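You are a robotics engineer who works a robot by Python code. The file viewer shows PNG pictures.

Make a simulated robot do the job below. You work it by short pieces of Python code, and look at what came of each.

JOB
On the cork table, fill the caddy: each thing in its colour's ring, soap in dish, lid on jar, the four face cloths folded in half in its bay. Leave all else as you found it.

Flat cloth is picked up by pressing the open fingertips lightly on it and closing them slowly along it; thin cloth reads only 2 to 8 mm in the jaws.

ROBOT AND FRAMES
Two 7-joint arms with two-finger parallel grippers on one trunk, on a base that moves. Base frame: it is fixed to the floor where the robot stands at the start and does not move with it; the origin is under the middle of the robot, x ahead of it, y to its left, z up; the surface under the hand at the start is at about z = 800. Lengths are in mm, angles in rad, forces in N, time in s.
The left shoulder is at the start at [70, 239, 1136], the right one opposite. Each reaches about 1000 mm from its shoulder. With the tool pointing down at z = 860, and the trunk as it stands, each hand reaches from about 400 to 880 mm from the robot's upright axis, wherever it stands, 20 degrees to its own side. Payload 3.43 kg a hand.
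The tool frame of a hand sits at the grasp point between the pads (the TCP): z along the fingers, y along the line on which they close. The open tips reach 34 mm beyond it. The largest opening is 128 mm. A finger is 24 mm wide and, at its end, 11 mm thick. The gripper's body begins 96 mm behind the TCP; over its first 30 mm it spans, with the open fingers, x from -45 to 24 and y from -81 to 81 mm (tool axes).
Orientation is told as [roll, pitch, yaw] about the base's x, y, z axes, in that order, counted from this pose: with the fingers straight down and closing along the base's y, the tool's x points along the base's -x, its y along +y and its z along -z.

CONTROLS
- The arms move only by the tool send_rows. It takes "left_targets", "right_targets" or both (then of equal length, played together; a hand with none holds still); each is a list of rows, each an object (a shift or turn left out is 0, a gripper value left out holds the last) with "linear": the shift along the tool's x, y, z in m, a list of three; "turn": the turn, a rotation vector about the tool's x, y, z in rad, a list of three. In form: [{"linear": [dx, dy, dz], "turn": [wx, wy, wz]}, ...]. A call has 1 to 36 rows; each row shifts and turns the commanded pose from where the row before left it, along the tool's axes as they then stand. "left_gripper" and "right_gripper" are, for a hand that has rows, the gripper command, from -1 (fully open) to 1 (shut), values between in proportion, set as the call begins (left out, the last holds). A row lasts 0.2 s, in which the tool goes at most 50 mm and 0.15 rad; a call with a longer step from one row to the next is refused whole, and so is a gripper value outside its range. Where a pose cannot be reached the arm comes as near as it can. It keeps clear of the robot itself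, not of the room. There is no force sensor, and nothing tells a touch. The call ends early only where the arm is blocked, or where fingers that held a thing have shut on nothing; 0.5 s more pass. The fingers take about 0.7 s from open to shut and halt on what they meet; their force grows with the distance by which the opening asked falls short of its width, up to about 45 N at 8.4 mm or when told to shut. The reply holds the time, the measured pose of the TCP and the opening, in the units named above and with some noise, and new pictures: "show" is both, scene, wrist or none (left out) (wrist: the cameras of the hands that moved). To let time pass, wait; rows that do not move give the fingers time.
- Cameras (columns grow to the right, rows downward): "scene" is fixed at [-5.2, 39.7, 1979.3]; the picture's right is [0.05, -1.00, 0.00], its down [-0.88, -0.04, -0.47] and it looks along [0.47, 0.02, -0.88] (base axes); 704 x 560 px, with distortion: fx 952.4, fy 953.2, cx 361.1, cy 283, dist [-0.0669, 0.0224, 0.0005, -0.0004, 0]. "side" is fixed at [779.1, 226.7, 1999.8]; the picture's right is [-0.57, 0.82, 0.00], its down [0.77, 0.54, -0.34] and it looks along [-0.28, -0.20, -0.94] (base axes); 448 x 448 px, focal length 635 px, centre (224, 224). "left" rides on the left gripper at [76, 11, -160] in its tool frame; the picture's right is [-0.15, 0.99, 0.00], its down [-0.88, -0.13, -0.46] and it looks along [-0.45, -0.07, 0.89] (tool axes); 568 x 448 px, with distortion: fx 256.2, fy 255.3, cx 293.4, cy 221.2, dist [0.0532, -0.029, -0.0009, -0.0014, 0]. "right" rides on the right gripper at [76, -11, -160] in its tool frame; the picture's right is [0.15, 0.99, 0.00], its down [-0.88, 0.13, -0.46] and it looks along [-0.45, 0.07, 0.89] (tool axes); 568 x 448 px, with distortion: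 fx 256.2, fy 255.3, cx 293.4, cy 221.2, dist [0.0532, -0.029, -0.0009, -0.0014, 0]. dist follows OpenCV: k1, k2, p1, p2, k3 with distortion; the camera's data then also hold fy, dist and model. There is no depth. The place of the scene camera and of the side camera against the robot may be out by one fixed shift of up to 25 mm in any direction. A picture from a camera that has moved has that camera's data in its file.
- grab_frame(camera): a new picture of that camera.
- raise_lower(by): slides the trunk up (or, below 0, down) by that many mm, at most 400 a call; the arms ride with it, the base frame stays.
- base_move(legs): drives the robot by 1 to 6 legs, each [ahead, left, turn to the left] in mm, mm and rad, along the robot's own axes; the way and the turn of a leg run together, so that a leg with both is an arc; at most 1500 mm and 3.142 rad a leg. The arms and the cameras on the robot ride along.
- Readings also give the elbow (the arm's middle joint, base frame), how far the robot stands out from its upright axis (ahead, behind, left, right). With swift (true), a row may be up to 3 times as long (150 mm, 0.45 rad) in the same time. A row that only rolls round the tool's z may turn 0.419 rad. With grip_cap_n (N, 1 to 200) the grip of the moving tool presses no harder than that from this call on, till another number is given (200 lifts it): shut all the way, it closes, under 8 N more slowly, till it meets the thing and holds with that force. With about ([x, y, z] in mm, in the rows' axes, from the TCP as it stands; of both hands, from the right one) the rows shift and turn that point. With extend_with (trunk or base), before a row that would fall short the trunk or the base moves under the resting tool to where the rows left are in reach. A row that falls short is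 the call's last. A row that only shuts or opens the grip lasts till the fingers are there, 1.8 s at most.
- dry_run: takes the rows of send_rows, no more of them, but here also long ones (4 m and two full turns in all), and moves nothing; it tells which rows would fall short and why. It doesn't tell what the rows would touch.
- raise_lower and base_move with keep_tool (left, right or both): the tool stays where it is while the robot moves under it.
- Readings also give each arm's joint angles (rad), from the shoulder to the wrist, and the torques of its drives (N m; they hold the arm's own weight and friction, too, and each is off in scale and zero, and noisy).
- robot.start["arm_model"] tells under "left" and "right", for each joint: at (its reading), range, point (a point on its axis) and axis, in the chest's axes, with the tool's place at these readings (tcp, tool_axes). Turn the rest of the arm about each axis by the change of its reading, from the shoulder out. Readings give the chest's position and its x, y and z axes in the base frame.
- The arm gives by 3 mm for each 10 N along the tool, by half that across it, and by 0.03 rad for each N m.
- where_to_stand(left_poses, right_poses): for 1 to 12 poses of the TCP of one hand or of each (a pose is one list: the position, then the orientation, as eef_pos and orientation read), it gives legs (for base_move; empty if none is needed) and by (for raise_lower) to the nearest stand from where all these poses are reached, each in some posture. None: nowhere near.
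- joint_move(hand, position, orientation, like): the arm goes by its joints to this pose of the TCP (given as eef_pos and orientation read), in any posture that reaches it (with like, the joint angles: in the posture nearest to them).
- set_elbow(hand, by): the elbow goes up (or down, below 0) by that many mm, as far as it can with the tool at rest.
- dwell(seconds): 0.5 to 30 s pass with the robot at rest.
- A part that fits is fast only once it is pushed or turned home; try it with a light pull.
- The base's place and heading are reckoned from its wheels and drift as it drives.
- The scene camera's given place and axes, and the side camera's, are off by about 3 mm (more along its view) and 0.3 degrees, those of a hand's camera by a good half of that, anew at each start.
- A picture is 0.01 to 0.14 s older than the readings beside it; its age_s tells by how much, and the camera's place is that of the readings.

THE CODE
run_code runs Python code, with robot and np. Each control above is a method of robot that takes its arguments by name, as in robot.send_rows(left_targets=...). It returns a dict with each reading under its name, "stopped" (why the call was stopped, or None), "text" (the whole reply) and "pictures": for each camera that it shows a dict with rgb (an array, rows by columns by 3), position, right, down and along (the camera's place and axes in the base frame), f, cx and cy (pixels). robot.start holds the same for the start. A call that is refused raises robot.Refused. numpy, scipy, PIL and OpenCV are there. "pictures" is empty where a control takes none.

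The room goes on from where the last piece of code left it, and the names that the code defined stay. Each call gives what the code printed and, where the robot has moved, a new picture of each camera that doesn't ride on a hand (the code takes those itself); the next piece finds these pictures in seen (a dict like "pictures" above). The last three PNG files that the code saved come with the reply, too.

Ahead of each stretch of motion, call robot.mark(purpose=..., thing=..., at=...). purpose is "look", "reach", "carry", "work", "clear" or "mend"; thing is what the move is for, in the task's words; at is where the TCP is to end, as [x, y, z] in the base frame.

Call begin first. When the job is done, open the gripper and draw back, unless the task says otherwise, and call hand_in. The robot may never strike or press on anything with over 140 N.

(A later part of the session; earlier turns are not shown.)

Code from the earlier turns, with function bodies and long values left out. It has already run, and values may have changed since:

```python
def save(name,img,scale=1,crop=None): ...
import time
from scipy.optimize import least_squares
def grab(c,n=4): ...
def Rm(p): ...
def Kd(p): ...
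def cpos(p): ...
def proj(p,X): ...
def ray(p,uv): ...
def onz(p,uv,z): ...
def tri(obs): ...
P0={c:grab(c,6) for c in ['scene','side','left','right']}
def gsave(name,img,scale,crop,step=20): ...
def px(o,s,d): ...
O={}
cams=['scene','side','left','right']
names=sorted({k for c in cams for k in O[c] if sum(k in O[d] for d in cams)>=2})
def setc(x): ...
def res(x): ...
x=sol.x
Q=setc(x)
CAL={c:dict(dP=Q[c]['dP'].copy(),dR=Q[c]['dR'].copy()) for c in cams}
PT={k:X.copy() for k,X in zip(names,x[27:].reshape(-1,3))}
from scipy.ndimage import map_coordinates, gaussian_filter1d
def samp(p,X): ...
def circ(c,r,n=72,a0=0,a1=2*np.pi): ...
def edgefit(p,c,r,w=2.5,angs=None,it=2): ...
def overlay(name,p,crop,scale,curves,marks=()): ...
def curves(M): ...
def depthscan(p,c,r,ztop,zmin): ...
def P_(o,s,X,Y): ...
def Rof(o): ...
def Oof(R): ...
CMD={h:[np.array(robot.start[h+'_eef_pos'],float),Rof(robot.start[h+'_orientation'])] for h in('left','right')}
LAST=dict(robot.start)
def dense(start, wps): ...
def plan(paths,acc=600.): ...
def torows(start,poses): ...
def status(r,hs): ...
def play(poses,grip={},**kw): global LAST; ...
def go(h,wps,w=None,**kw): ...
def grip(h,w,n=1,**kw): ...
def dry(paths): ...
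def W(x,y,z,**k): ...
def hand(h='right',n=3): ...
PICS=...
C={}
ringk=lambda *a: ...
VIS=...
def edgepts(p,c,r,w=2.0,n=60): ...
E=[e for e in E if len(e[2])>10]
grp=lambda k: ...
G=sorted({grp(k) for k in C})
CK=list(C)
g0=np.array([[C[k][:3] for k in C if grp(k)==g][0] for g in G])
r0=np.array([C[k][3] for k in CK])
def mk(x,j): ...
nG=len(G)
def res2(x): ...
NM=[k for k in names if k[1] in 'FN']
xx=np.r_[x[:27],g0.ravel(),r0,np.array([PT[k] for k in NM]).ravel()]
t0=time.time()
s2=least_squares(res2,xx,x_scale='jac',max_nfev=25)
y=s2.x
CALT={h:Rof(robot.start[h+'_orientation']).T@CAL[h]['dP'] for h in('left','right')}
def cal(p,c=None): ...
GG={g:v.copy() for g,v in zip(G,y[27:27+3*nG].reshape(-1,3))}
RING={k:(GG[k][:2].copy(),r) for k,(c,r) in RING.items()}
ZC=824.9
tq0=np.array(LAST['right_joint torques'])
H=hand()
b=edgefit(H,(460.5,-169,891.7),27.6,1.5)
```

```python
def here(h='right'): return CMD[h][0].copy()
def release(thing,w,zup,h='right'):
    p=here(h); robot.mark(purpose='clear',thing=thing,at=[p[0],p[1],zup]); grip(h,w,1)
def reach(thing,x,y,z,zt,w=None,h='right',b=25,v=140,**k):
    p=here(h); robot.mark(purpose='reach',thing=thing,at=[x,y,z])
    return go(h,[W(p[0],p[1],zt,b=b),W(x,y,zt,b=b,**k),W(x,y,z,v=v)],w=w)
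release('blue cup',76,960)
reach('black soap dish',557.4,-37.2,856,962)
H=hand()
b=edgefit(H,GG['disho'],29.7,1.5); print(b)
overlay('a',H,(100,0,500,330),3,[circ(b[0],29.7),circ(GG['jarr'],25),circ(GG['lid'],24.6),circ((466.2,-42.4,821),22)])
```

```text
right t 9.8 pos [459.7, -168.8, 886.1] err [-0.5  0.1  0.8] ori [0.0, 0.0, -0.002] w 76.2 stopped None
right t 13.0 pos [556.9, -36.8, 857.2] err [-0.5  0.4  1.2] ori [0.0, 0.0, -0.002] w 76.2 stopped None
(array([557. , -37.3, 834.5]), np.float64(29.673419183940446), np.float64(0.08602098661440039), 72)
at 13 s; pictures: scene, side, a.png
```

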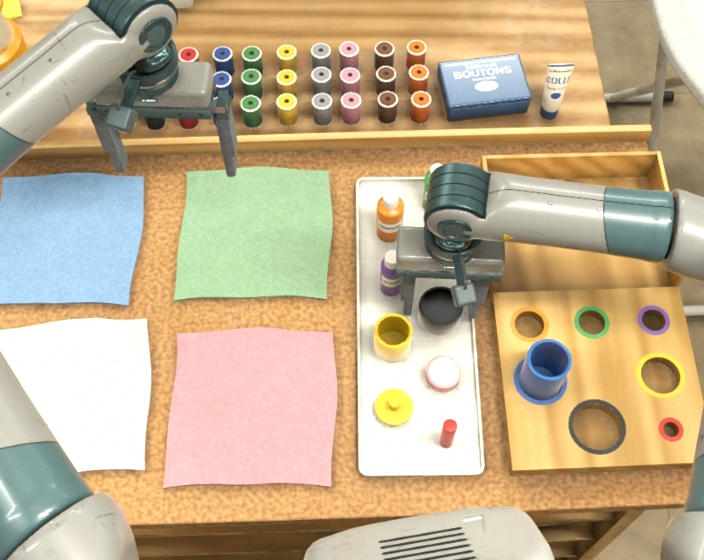

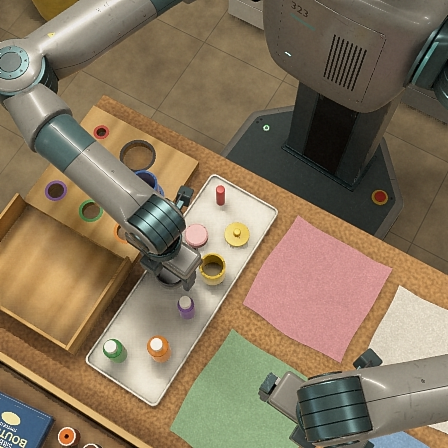

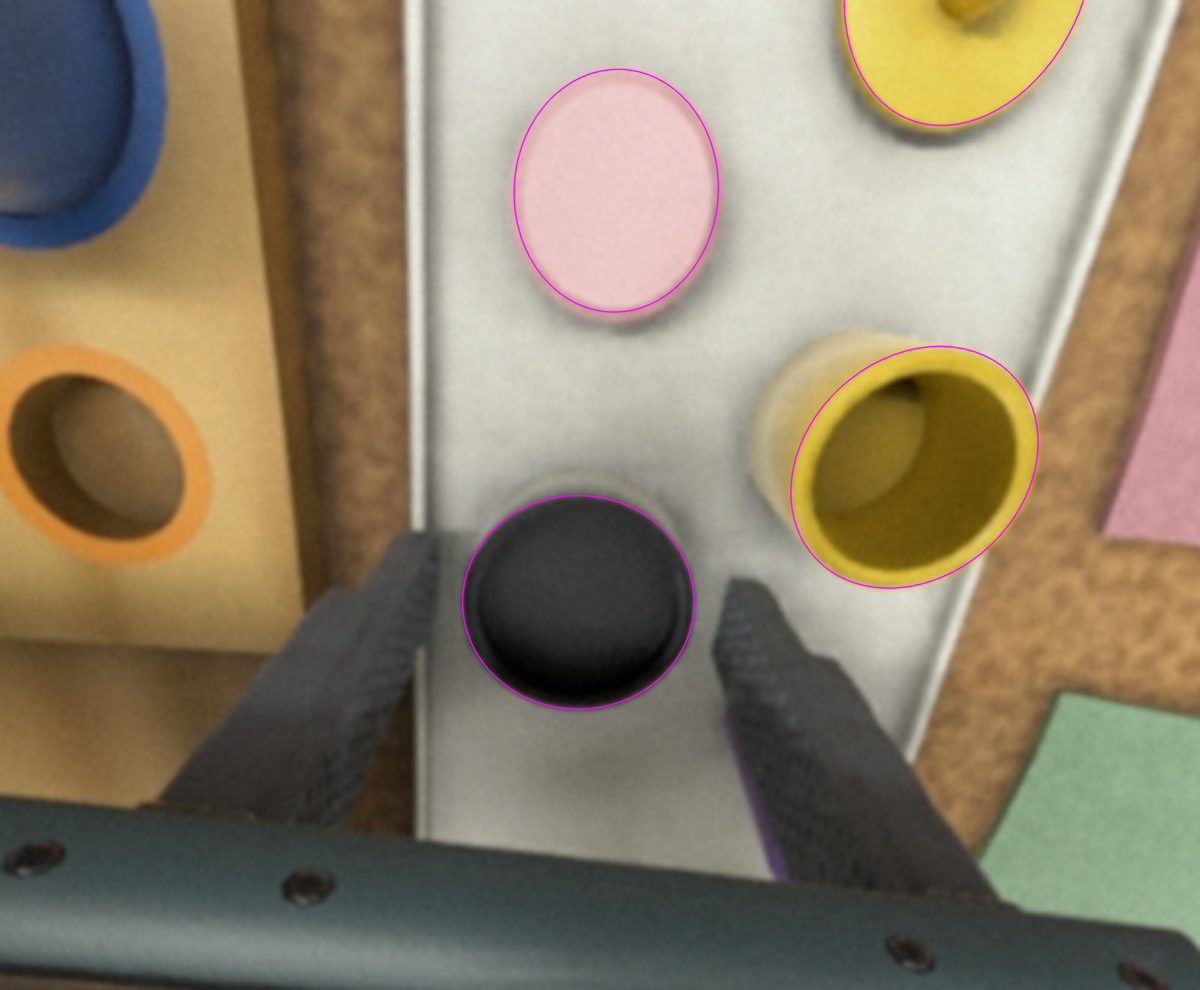

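```python
def take(wmin,wmax,cap=20,h='right'):
    grip(h,0,1,grip_cap_n=cap); w=LAST[h+'_width']
    assert wmin<w<wmax,w
def carry(thing,x,y,z,zfinal,zt,b=25,h='right',v=140):
    p=here(h); robot.mark(purpose='carry',thing=thing,at=[x,y,zfinal])
    return go(h,[W(p[0],p[1],zt,b=b),W(x,y,zt,b=b),W(x,y,z,v=v)])
def ringcheck(H,k,a0=1.9,a1=4.4):
    c,r=RING[k]; ro=r+6.2
    pts=edgepts(H,(*c,ZC),ro,2.0,90); Y=onz(H,pts,ZC); a=np.arctan2(Y[:,1]-c[1],Y[:,0]-c[0])%(2*np.pi); Y=Y[(a>a0)&(a<a1)]
    ro=float(y[27+3*nG+CK.index('o_'+k)])
    s=least_squares(lambda v:np.linalg.norm(Y[:,:2]-v,axis=1)-ro,c,loss='cauchy',f_scale=.3); return s.x
take(55,62)
carry('black soap dish',399.3,-239.3,856+26,860,972)
H=hand()
b=edgefit(H,(399,-239.3,834.5+26),29.7,1.5); print(b,ringcheck(H,'dish'))
overlay('a',H,(150,50,450,300),4,[circ(b[0],29.7),circ((*b[0][:2],830),29.6),circ((*RING['dish'][0],ZC),37)])
```

```text
right t 14.7 pos [555.8, -37.0, 857.5] err [-1.6  0.2  1.5] ori [-0.003, -0.003, -0.002] w 58.9 stopped None
right t 18.9 pos [398.4, -239.3, 882.7] err [-0.9  0.   0.7] ori [-0.002, 0.002, -0.002] w 58.9 stopped None
(array([ 398. , -239.4,  860.5]), np.float64(29.75026652478393), np.float64(0.12366054791846359), 72) [ 399.1 -239.3]
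at 19 s; pictures: scene, side, a.png
```

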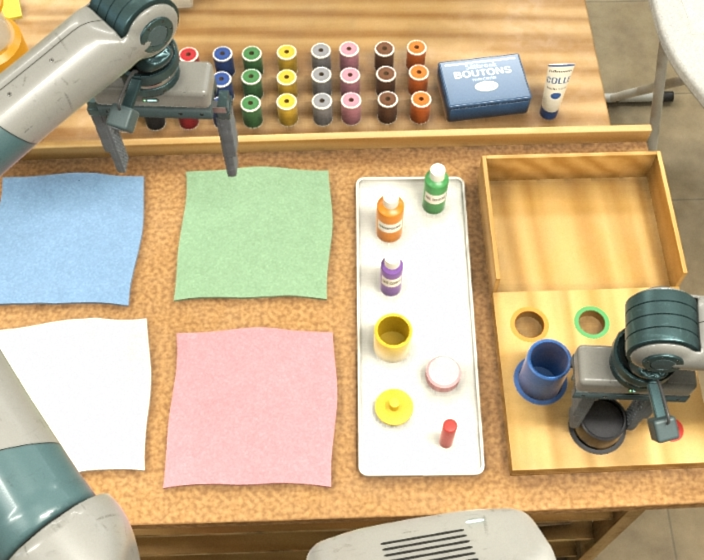

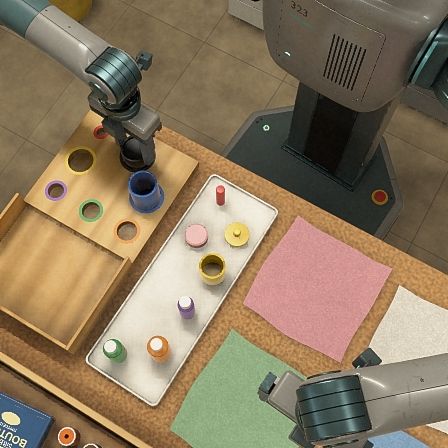

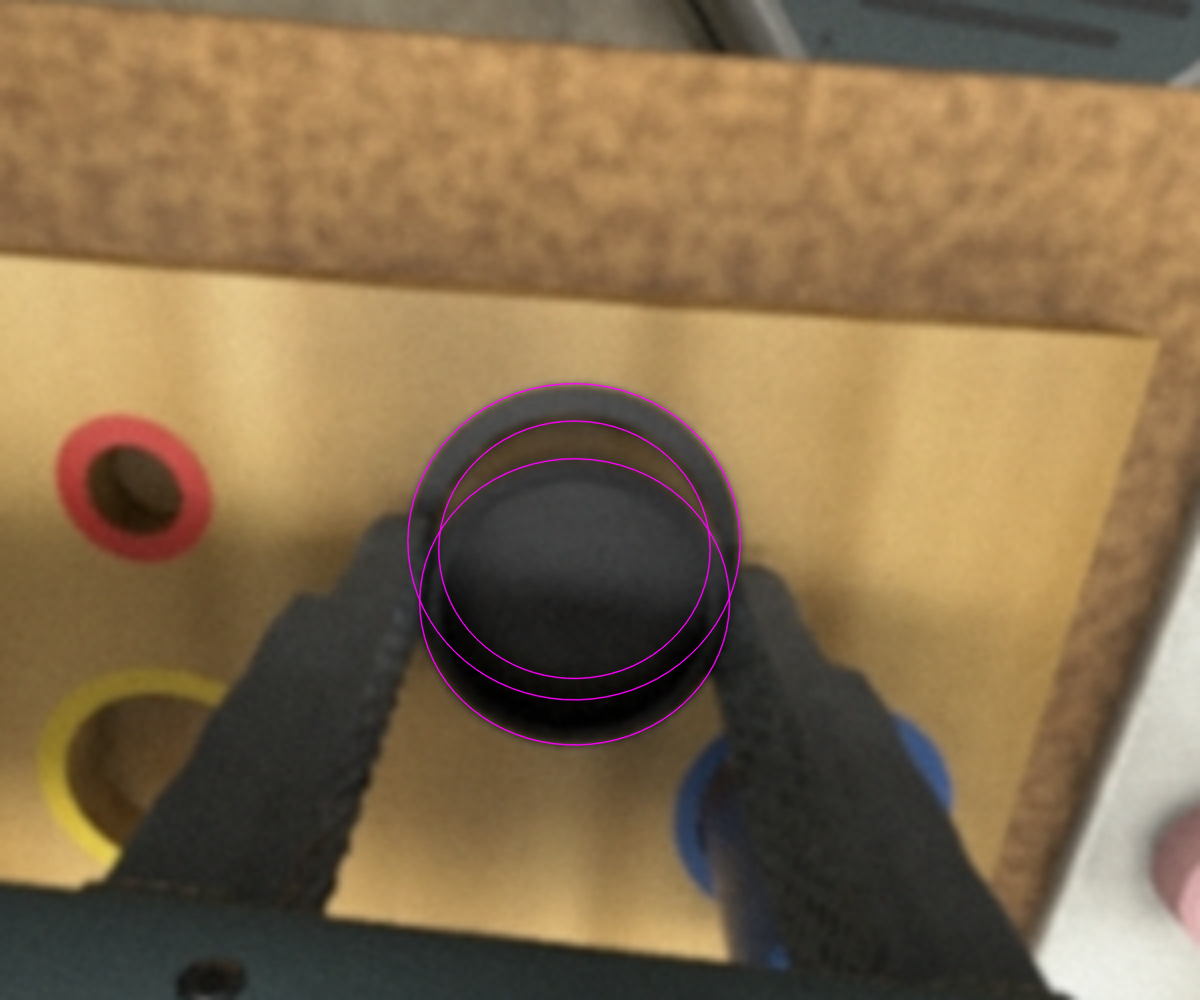

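```python
def insert(x,y,z,h='right'):
    p=here(h); tq0=LAST[h+'_joint torques']
    go(h,[W(x,y,p[2]-2.5,v=45),W(x,y,z,v=45)]); print(tq0,LAST[h+'_joint torques'])
    return np.array(LAST[h+'_eef_pos'])-CMD[h][0]
e=insert(400.0,-239.2,860.2)
H=hand()
b=edgefit(H,(399,-239.3,838.5),29.7,1.5); print(b)
overlay('a',H,(150,50,450,300),4,[circ(b[0],29.7),circ((*RING['dish'][0],ZC),37)])
```

```text
right t 19.9 pos [398.5, -239.5, 861.4] err [-1.5 -0.3  1.2] ori [-0.002, 0.003, -0.002] w 58.9 stopped None
[19.2, -1.18, 8.21, 1.87, -0.46, 0.06, -0.08] [18.28, -0.06, 7.64, 2.17, -0.75, -0.15, -0.13]
(array([ 398.7, -239.4,  838.5]), np.float64(29.924199327568207), np.float64(0.2284822675591318), 72)
at 20 s; pictures: scene, side, a.png
```

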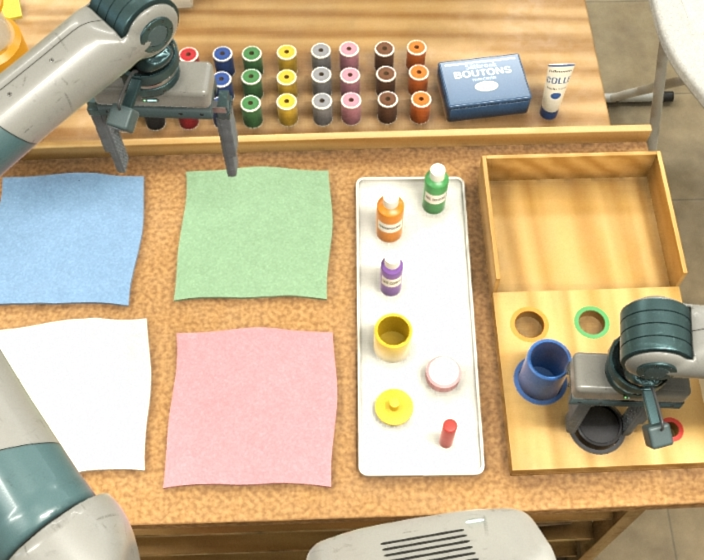

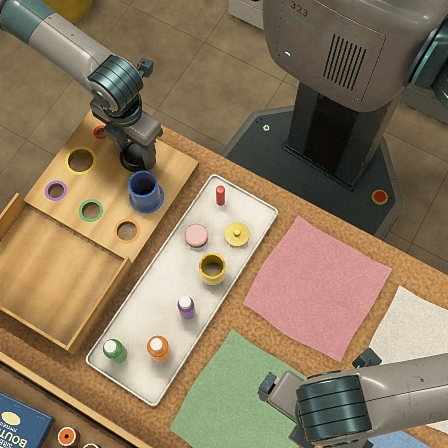

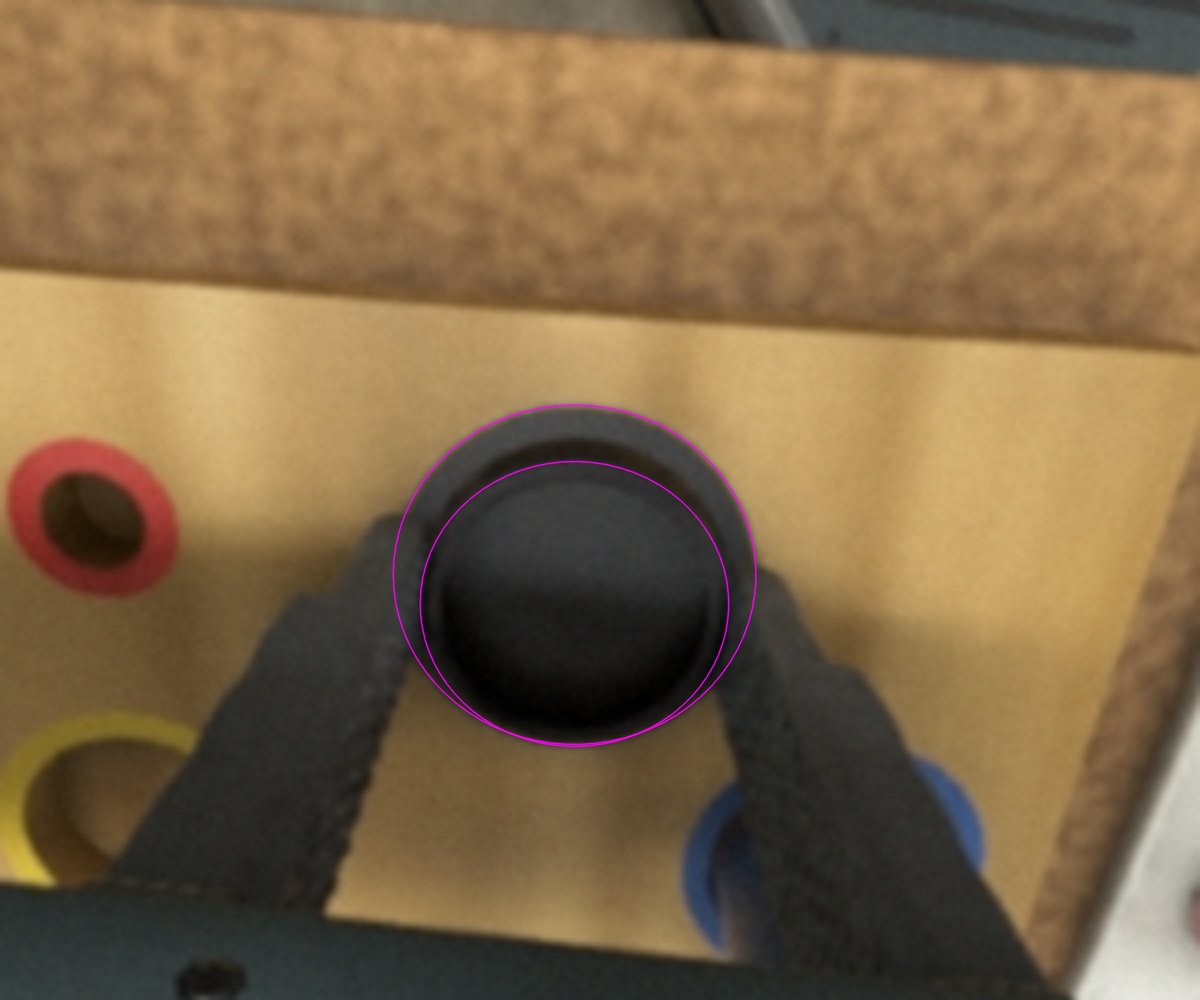

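```python
release('black soap dish',72,955)
reach('yellow jar',509.0,26.1,862,957)
H=hand(); b=edgefit(H,GG['jarr'],24.8,1.5); print(b, edgefit(H,GG['jarr'],20.7,1.5))
overlay('b',H,(100,0,500,330),2,[circ(b[0],24.8),circ(GG['lid'],24.6),circ((466.2,-42.4,821),22)])
Hj=H
assert np.linalg.norm(b[0][:2]-LAST['right_eef_pos'][:2])<2.5
take(45,53)
carry('yellow jar',474.3,-328.5,862+26,866,978)
H=hand()
b=edgefit(H,(473.6,-328.5,854.8+25.6),20.7,1.5); b2=edgefit(H,(473.6,-328.5,854.8+25.6),24.8,1.5); print(b,b2,ringcheck(H,'jar'))
overlay('a',H,(150,50,450,300),4,[circ(b[0],24.8),circ((*b[0][:2],830),24.3),circ((*RING['jar'][0],ZC),32.2)])
```

```text
right t 20.4 pos [398.5, -239.6, 860.4] err [-1.5 -0.4  0.2] ori [-0.002, 0.003, -0.002] w 72.0 stopped None
right t 24.5 pos [508.0, 25.8, 863.0] err [-1.  -0.3  1. ] ori [0.0, 0.002, -0.002] w 72.0 stopped None
(array([507.8,  25.8, 854.8]), np.float64(24.45735210059662), np.float64(0.21726688339055222), 72) (array([508.6,  26. , 854.8]), np.float64(20.755098518675766), np.float64(0.12130095189338164), 72)
right t 26.2 pos [508.1, 26.1, 863.3] err [-0.9  0.   1.3] ori [0.003, 0.0, -0.002] w 49.0 stopped None
right t 30.8 pos [473.7, -328.8, 888.3] err [-0.6 -0.3  0.3] ori [0.002, 0.002, -0.003] w 49.0 stopped None
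(array([ 474.1, -328.7,  880.4]), np.float64(20.631621244564823), np.float64(0.06153071562403767), 72) (array([ 473.3, -328.7,  880.4]), np.float64(24.22345830762977), np.float64(0.2283383109493684), 72) [ 473.7 -328.3]
at 31 s; pictures: scene, side, b.png, a.png
```

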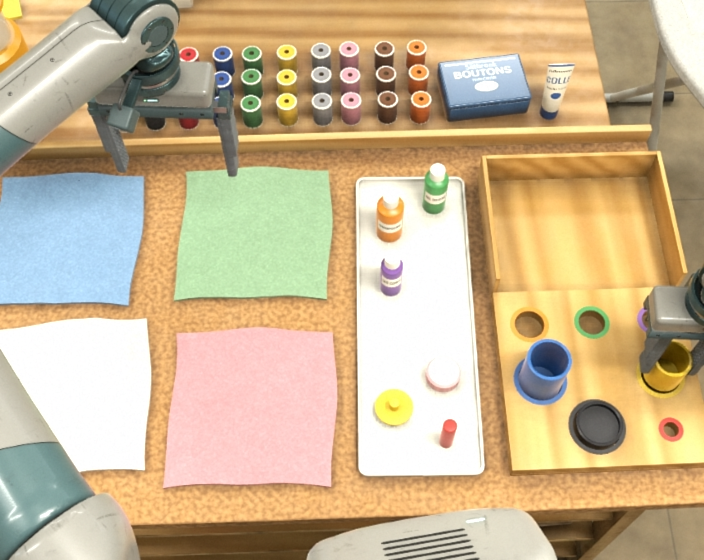

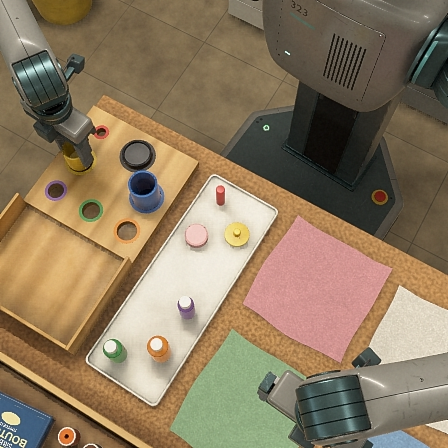

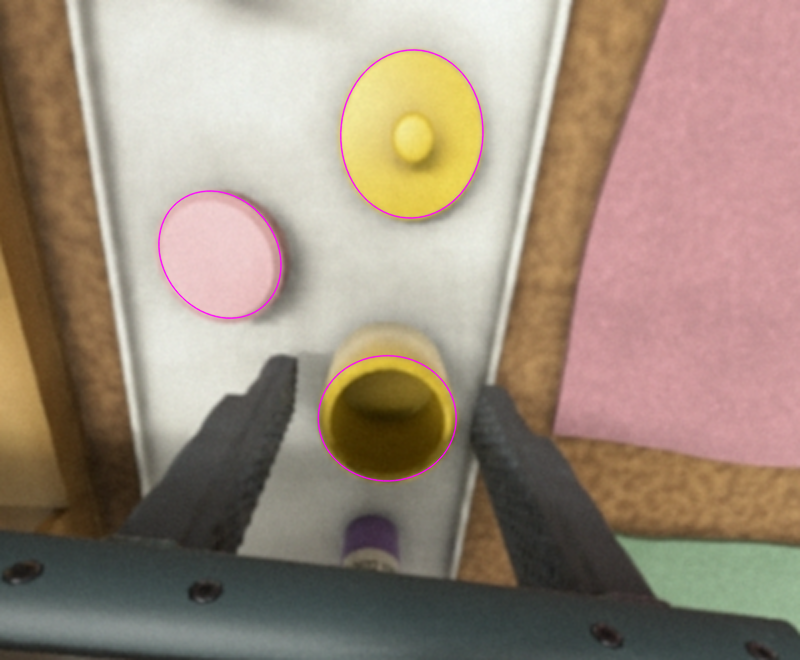

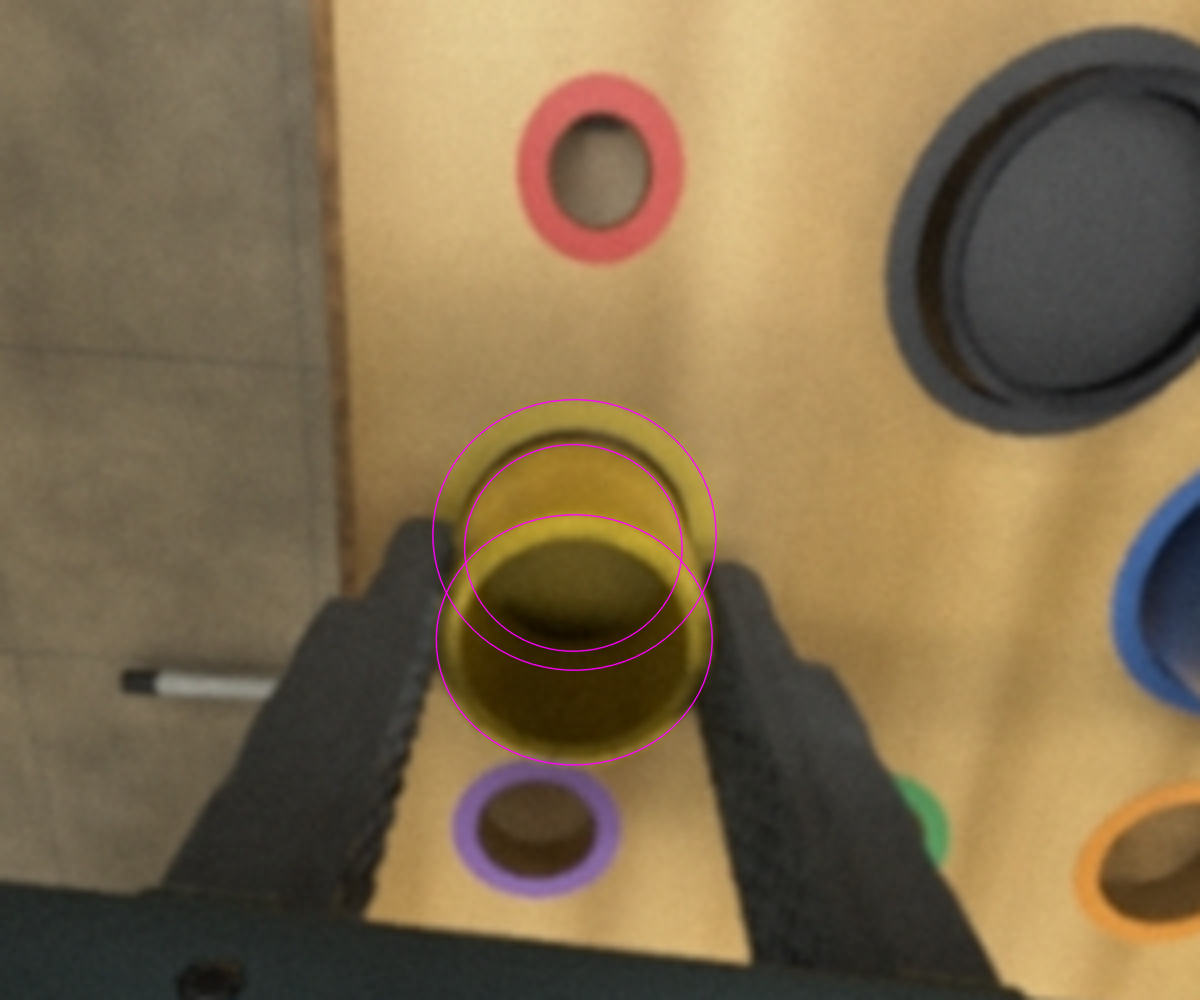

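```python
e=insert(474.3,-328.2,866.4)
assert e[2]<2.2
release('yellow jar',62,955)
reach('red lip balm',377.9,-47.3,868,957)
H=hand(); b=edgefit(H,GG['lipt'],8.2,1.5); print(b)
overlay('a',H,(100,0,500,330),3,[circ(b[0],8.2),circ((*b[0][:2],804),8.2),circ((466.2,-42.4,821),22)])
```

```text
right t 32.2 pos [473.0, -328.0, 867.3] err [-1.3  0.2  0.9] ori [0.002, 0.002, -0.002] w 49.0 stopped None
[18.23, -1.25, 9.95, 1.84, -0.61, -0.01, -0.02] [17.87, 0.68, 9.2, 1.56, -0.74, -0.06, -0.13]
right t 32.7 pos [473.0, -328.5, 867.2] err [-1.3 -0.3  0.8] ori [0.002, 0.002, -0.002] w 62.1 stopped None
right t 36.8 pos [377.3, -47.1, 869.2] err [-0.6  0.2  1.2] ori [0.002, 0.002, -0.002] w 62.1 stopped None
(array([376.7, -47.5, 868.5]), np.float64(8.767952755775072), np.float64(0.13948994450828955), 72)
at 37 s; pictures: scene, side, a.png
```

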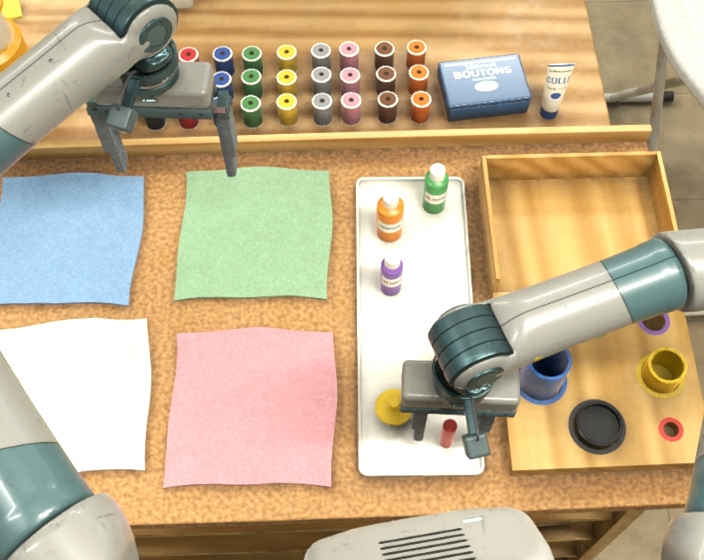

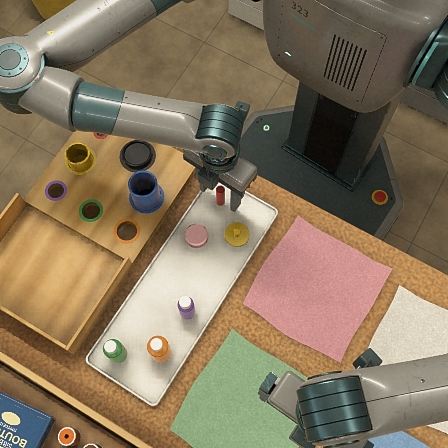

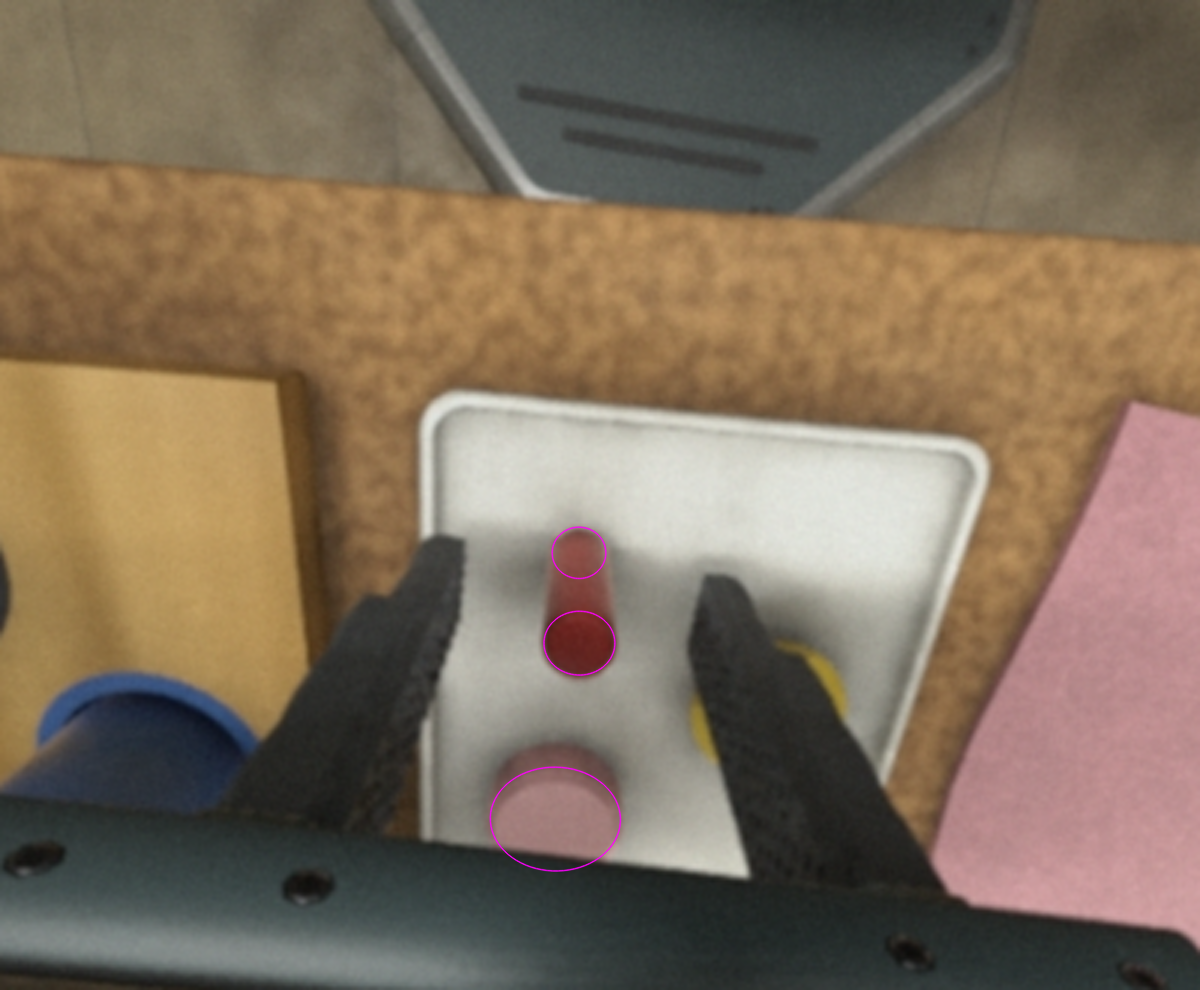

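```python
take(13,20,cap=15)
carry('red lip balm',399.9,-334.4,868+26,872,932,b=20)
H=hand()
b=edgefit(H,(398.8,-334.7,868.5+25.6),8.4,1.5); print(b,ringcheck(H,'lip'))
overlay('a',H,(210,120,380,270),7,[circ(b[0],8.4),circ((*b[0][:2],830),8.4),circ((*RING['lip'][0],ZC),16.1)])
```

```text
right t 40.3 pos [377.5, -46.8, 869.0] err [-0.4  0.5  1. ] ori [-0.002, 0.002, -0.002] w 17.0 stopped None
right t 43.2 pos [399.2, -335.6, 894.2] err [-0.7 -1.2  0.2] ori [0.002, 0.002, -0.002] w 17.0 stopped None
(array([ 399.3, -335.5,  894.1]), np.float64(8.388246201950293), np.float64(0.192162773373731), 72) [ 399.1 -334.5]
at 43 s; pictures: scene, side, a.png
```

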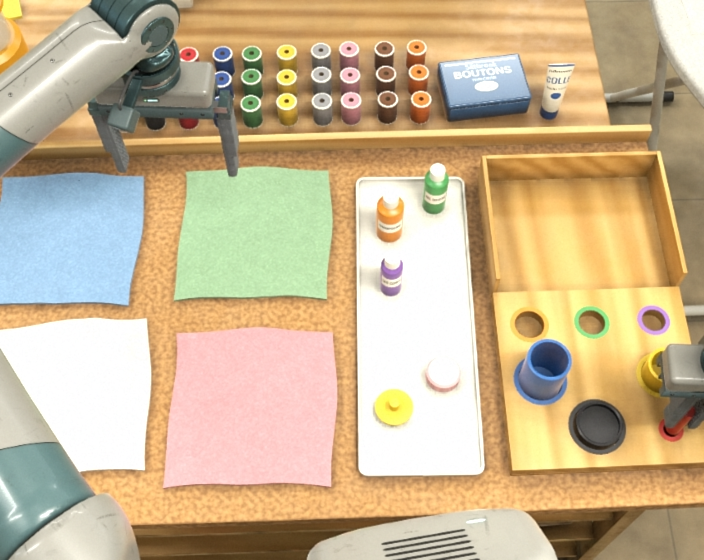

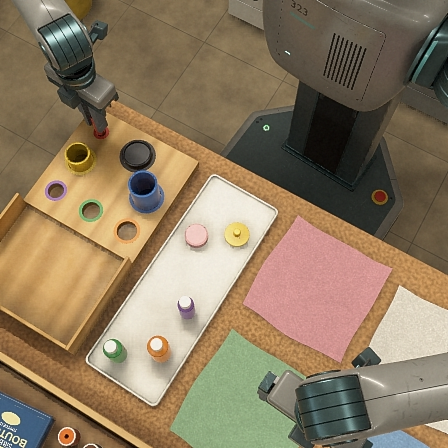

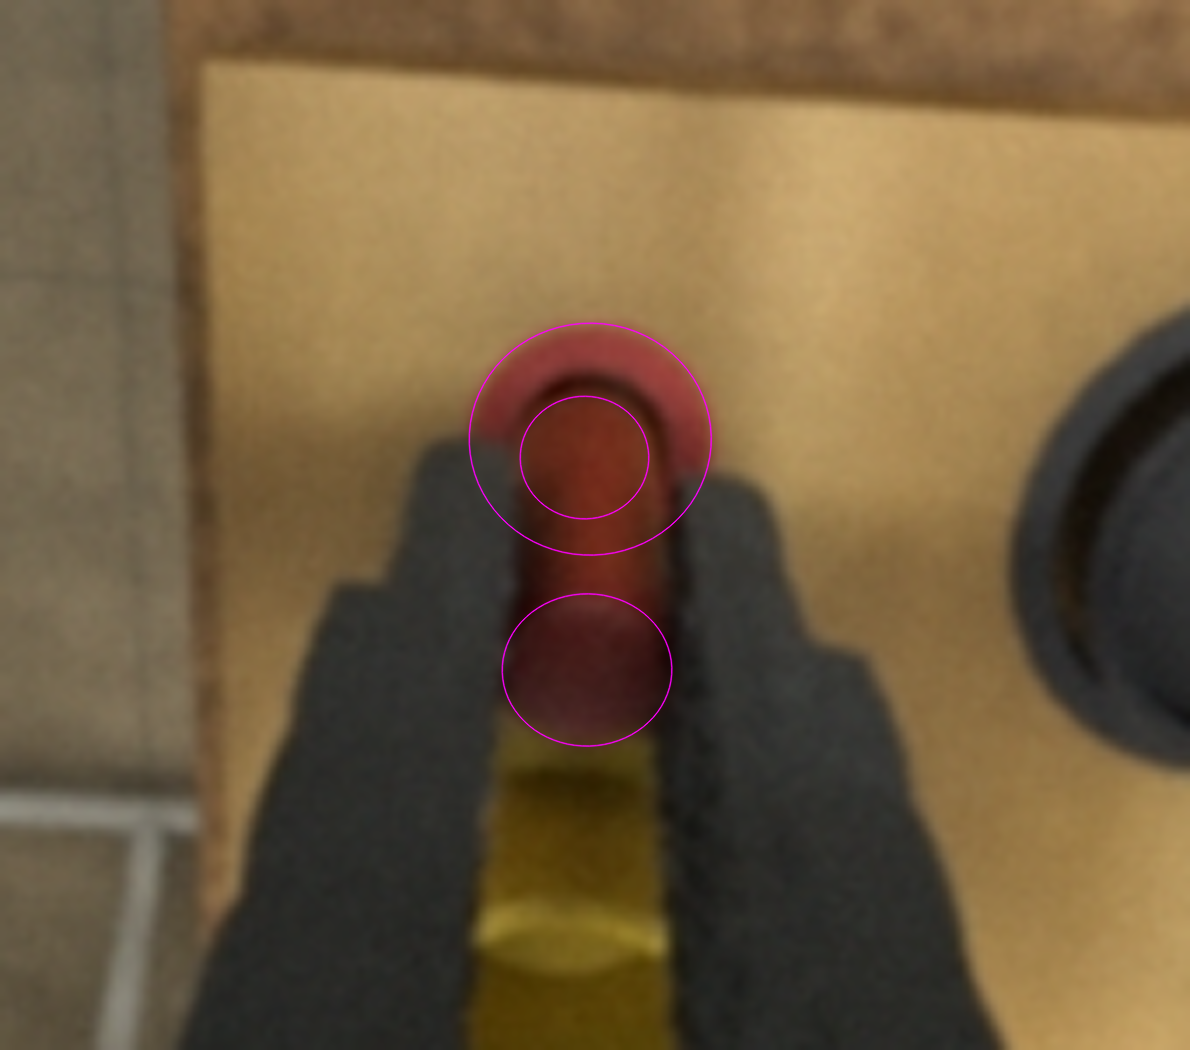

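```python
e=insert(400.2,-333.6,872.4)
H=hand(); b=edgefit(H,(399,-334.6,872.5),8.4,1.5); print(b)
overlay('b',H,(210,120,380,270),4,[circ(b[0],8.4),circ((*RING['lip'][0],ZC),16.1)])
assert e[2]<2.0 and np.linalg.norm(b[0][:2]-RING['lip'][0])<2
release('red lip balm',48,955)
reach('purple bottle',598.9,31.1,876,960)
H=hand(); b=edgefit(H,GG['pcap'],10.5,1.5); print(b)
overlay('a',H,(100,0,500,330),3,[circ(b[0],10.5),circ((*b[0][:2],804),14.4),circ((*b[0][:2],870),14.4)])
```

```text
right t 44.7 pos [399.5, -334.4, 873.0] err [-0.7 -0.8  0.6] ori [0.002, 0.0, -0.002] w 17.0 stopped None
[14.7, -0.46, 8.33, 1.9, -0.66, -0.09, 0.01] [13.84, -0.76, 7.89, 2.45, -0.61, -0.11, -0.04]
(array([ 399.7, -334.8,  872.5]), np.float64(8.208603785017525), np.float64(0.23485228313513185), 72)
right t 45.3 pos [399.3, -333.5, 871.9] err [-0.9  0.1 -0.5] ori [0.002, 0.002, -0.002] w 48.0 stopped None
right t 50.0 pos [598.5, 31.2, 877.3] err [-0.4  0.1  1.3] ori [0.0, 0.0, -0.002] w 48.0 stopped None
(array([598.2,  31.1, 891. ]), np.float64(10.292501825341235), np.float64(0.08088771493089286), 72)
at 50 s; pictures: scene, side, b.png, a.png
```

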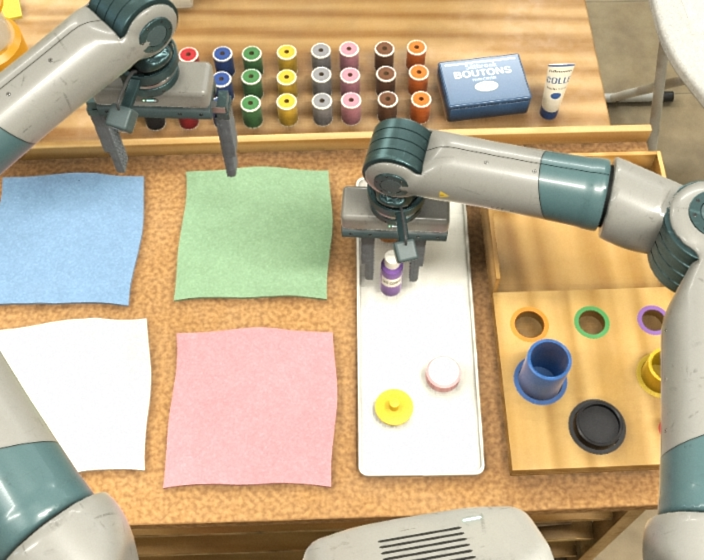

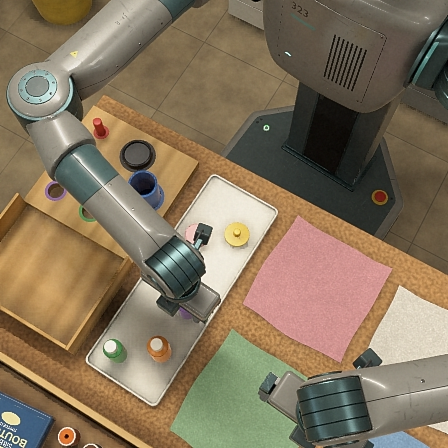

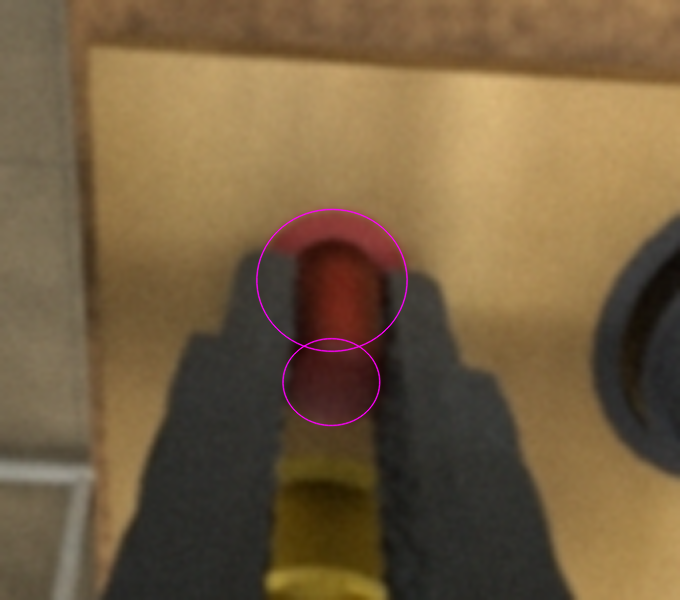

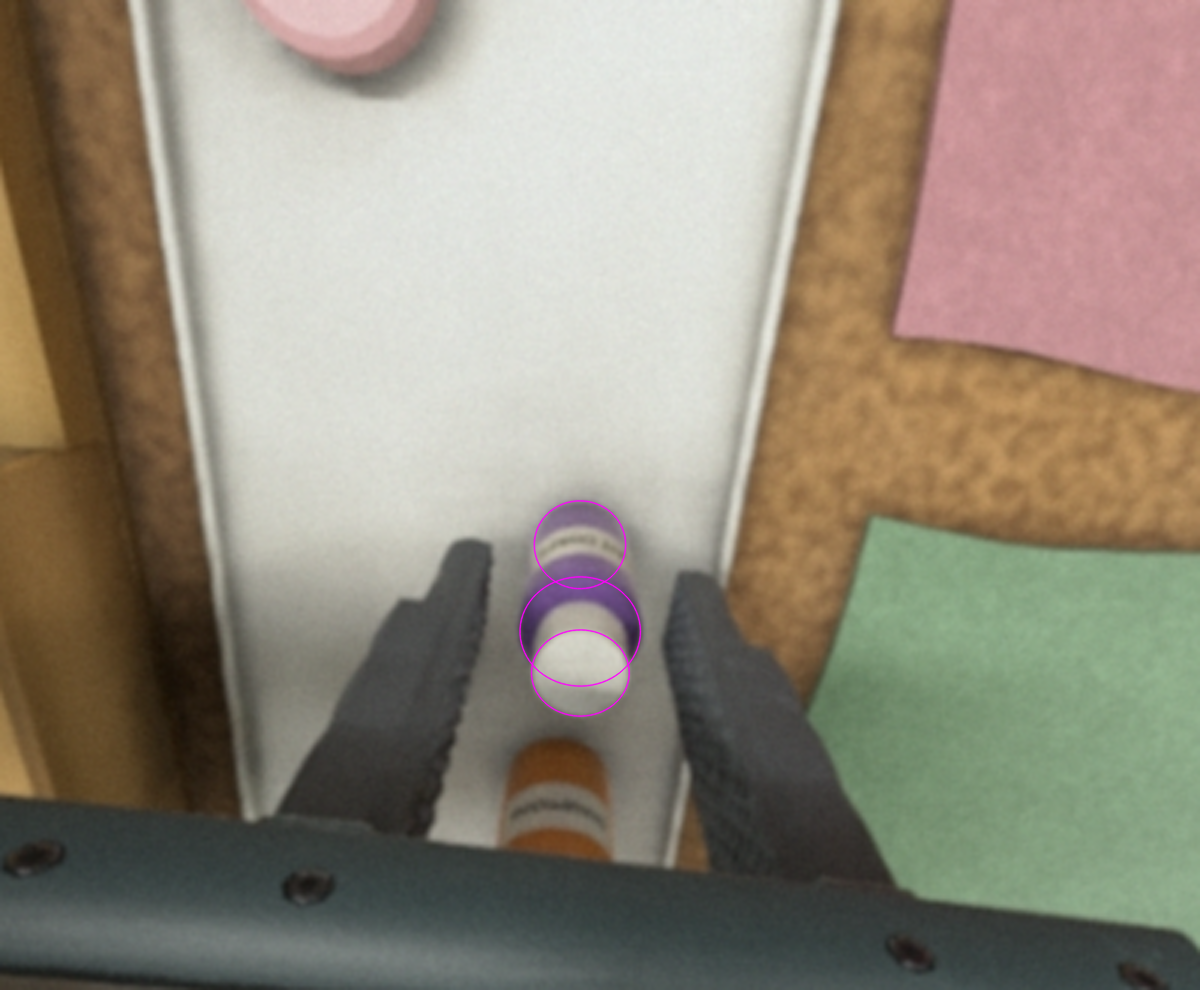

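```python
take(25,32)
carry('purple bottle',554.6,-326.5,876+26,880,964)
H=hand()
b=edgefit(H,(553.6,-326.8,891+25.3),10.4,1.5); print(b,ringcheck(H,'purple'))
overlay('a',H,(210,120,380,270),7,[circ(b[0],10.4),circ((*b[0][:2],829.5),14.4),circ((*RING['purple'][0],ZC),22.2)])
```

```text
right t 51.9 pos [598.9, 30.6, 877.2] err [ 0.  -0.5  1.2] ori [0.002, 0.0, -0.002] w 28.8 stopped None
right t 56.1 pos [553.6, -326.6, 902.5] err [-1.  -0.1  0.5] ori [0.002, 0.002, -0.002] w 28.8 stopped None
(array([ 552.8, -326.3,  916.3]), np.float64(10.211907387869847), np.float64(0.12241583982106619), 72) [ 553.8 -326.6]
at 56 s; pictures: scene, side, a.png
```

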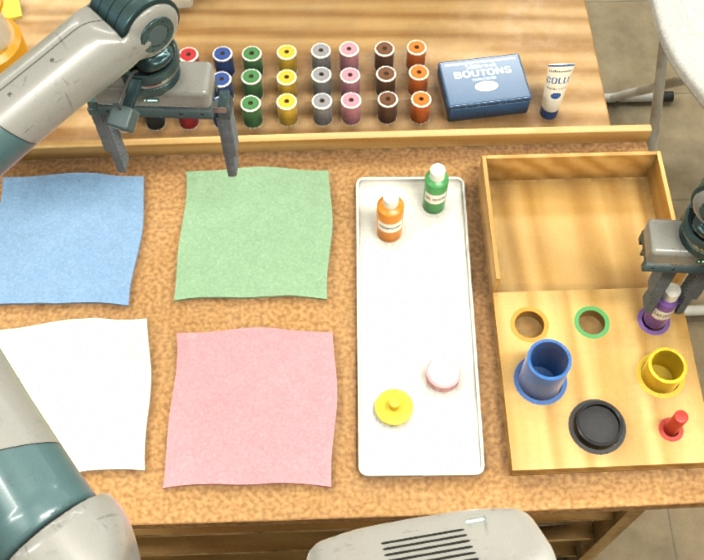

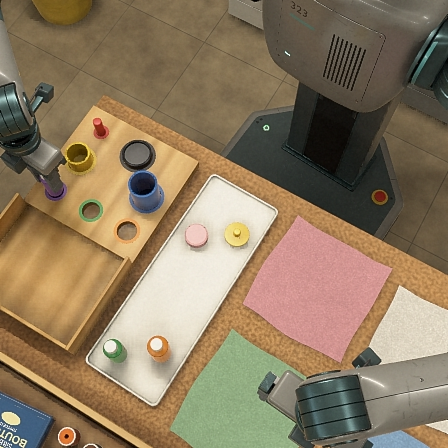

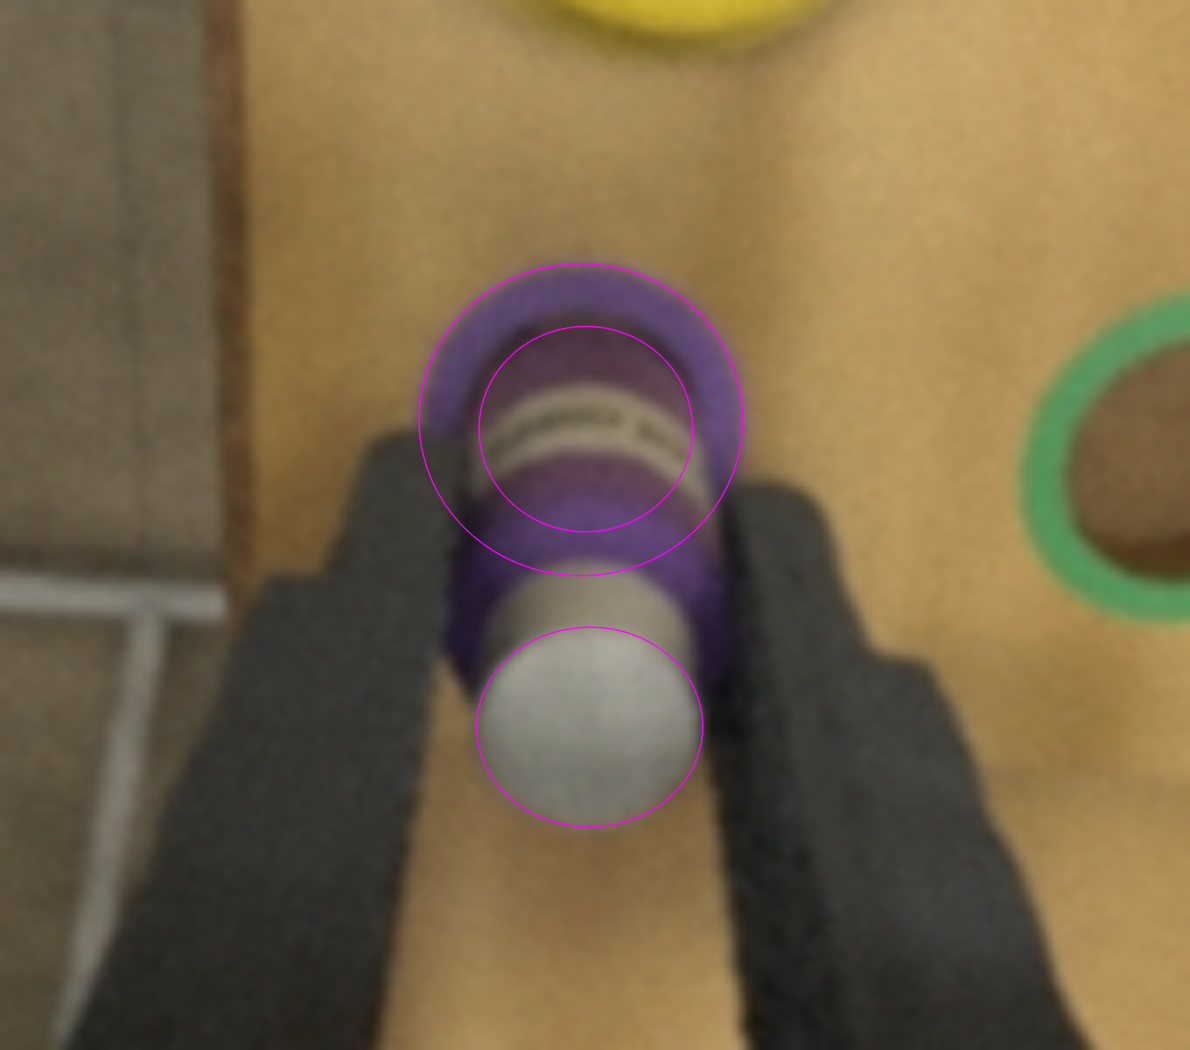

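```python
e=insert(555.6,-326.7,880.4)
H=hand(); b=edgefit(H,(553.6,-326.8,895),10.4,1.5); print(b)
overlay('b',H,(210,120,380,270),4,[circ(b[0],10.4),circ((*RING['purple'][0],ZC),22.2)])
assert e[2]<2.0 and np.linalg.norm(b[0][:2]-RING['purple'][0])<2
release('purple bottle',51,960)
reach('green bottle',737.0,-27.6,877,962)
H=hand(); b=edgefit(H,GG['gcap'],10.5,1.5); print(b)
assert np.linalg.norm(b[0][:2]-LAST['right_eef_pos'][:2])<2.5
take(29,36)
carry('green bottle',547.6,-242.0,877+26,881,968)
H=hand()
b=edgefit(H,(546.6,-242.1,894.3+25.3),10.4,1.8); print(b,ringcheck(H,'green'))
overlay('a',H,(210,120,380,270),7,[circ(b[0],10.4),circ((*b[0][:2],829.5),16.3),circ((*RING['green'][0],ZC),24.2)])
```

```text
right t 57.2 pos [554.8, -327.0, 881.4] err [-0.8 -0.3  1. ] ori [0.002, 0.002, -0.002] w 28.8 stopped None
[22.02, -1.88, 10.29, 1.43, -0.61, 0.02, -0.03] [21.88, -0.67, 10.45, 1.48, -0.61, -0.09, -0.08]
(array([ 554.3, -326.9,  895. ]), np.float64(10.267904255773292), np.float64(0.12253204778980553), 72)
right t 58.2 pos [554.8, -327.3, 881.3] err [-0.8 -0.6  0.9] ori [0.002, 0.003, -0.002] w 50.9 stopped None
right t 62.2 pos [736.3, -27.9, 878.7] err [-0.7 -0.3  1.7] ori [0.0, 0.002, -0.002] w 50.9 stopped None
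(array([737.1, -27.3, 894.3]), np.float64(10.323523289253934), np.float64(0.0692009972196388), 72)
right t 63.7 pos [736.4, -28.5, 878.5] err [-0.6 -0.9  1.5] ori [-0.003, 0.002, -0.002] w 33.0 stopped None
right t 67.3 pos [546.4, -243.3, 903.8] err [-1.2 -1.3  0.8] ori [0.0, 0.0, -0.002] w 33.0 stopped None
(array([ 546.9, -243.2,  919.6]), np.float64(10.320518786211942), np.float64(0.11191201218632951), 72) [ 546.8 -241.8]
at 67 s; pictures: scene, side, b.png, a.png
```

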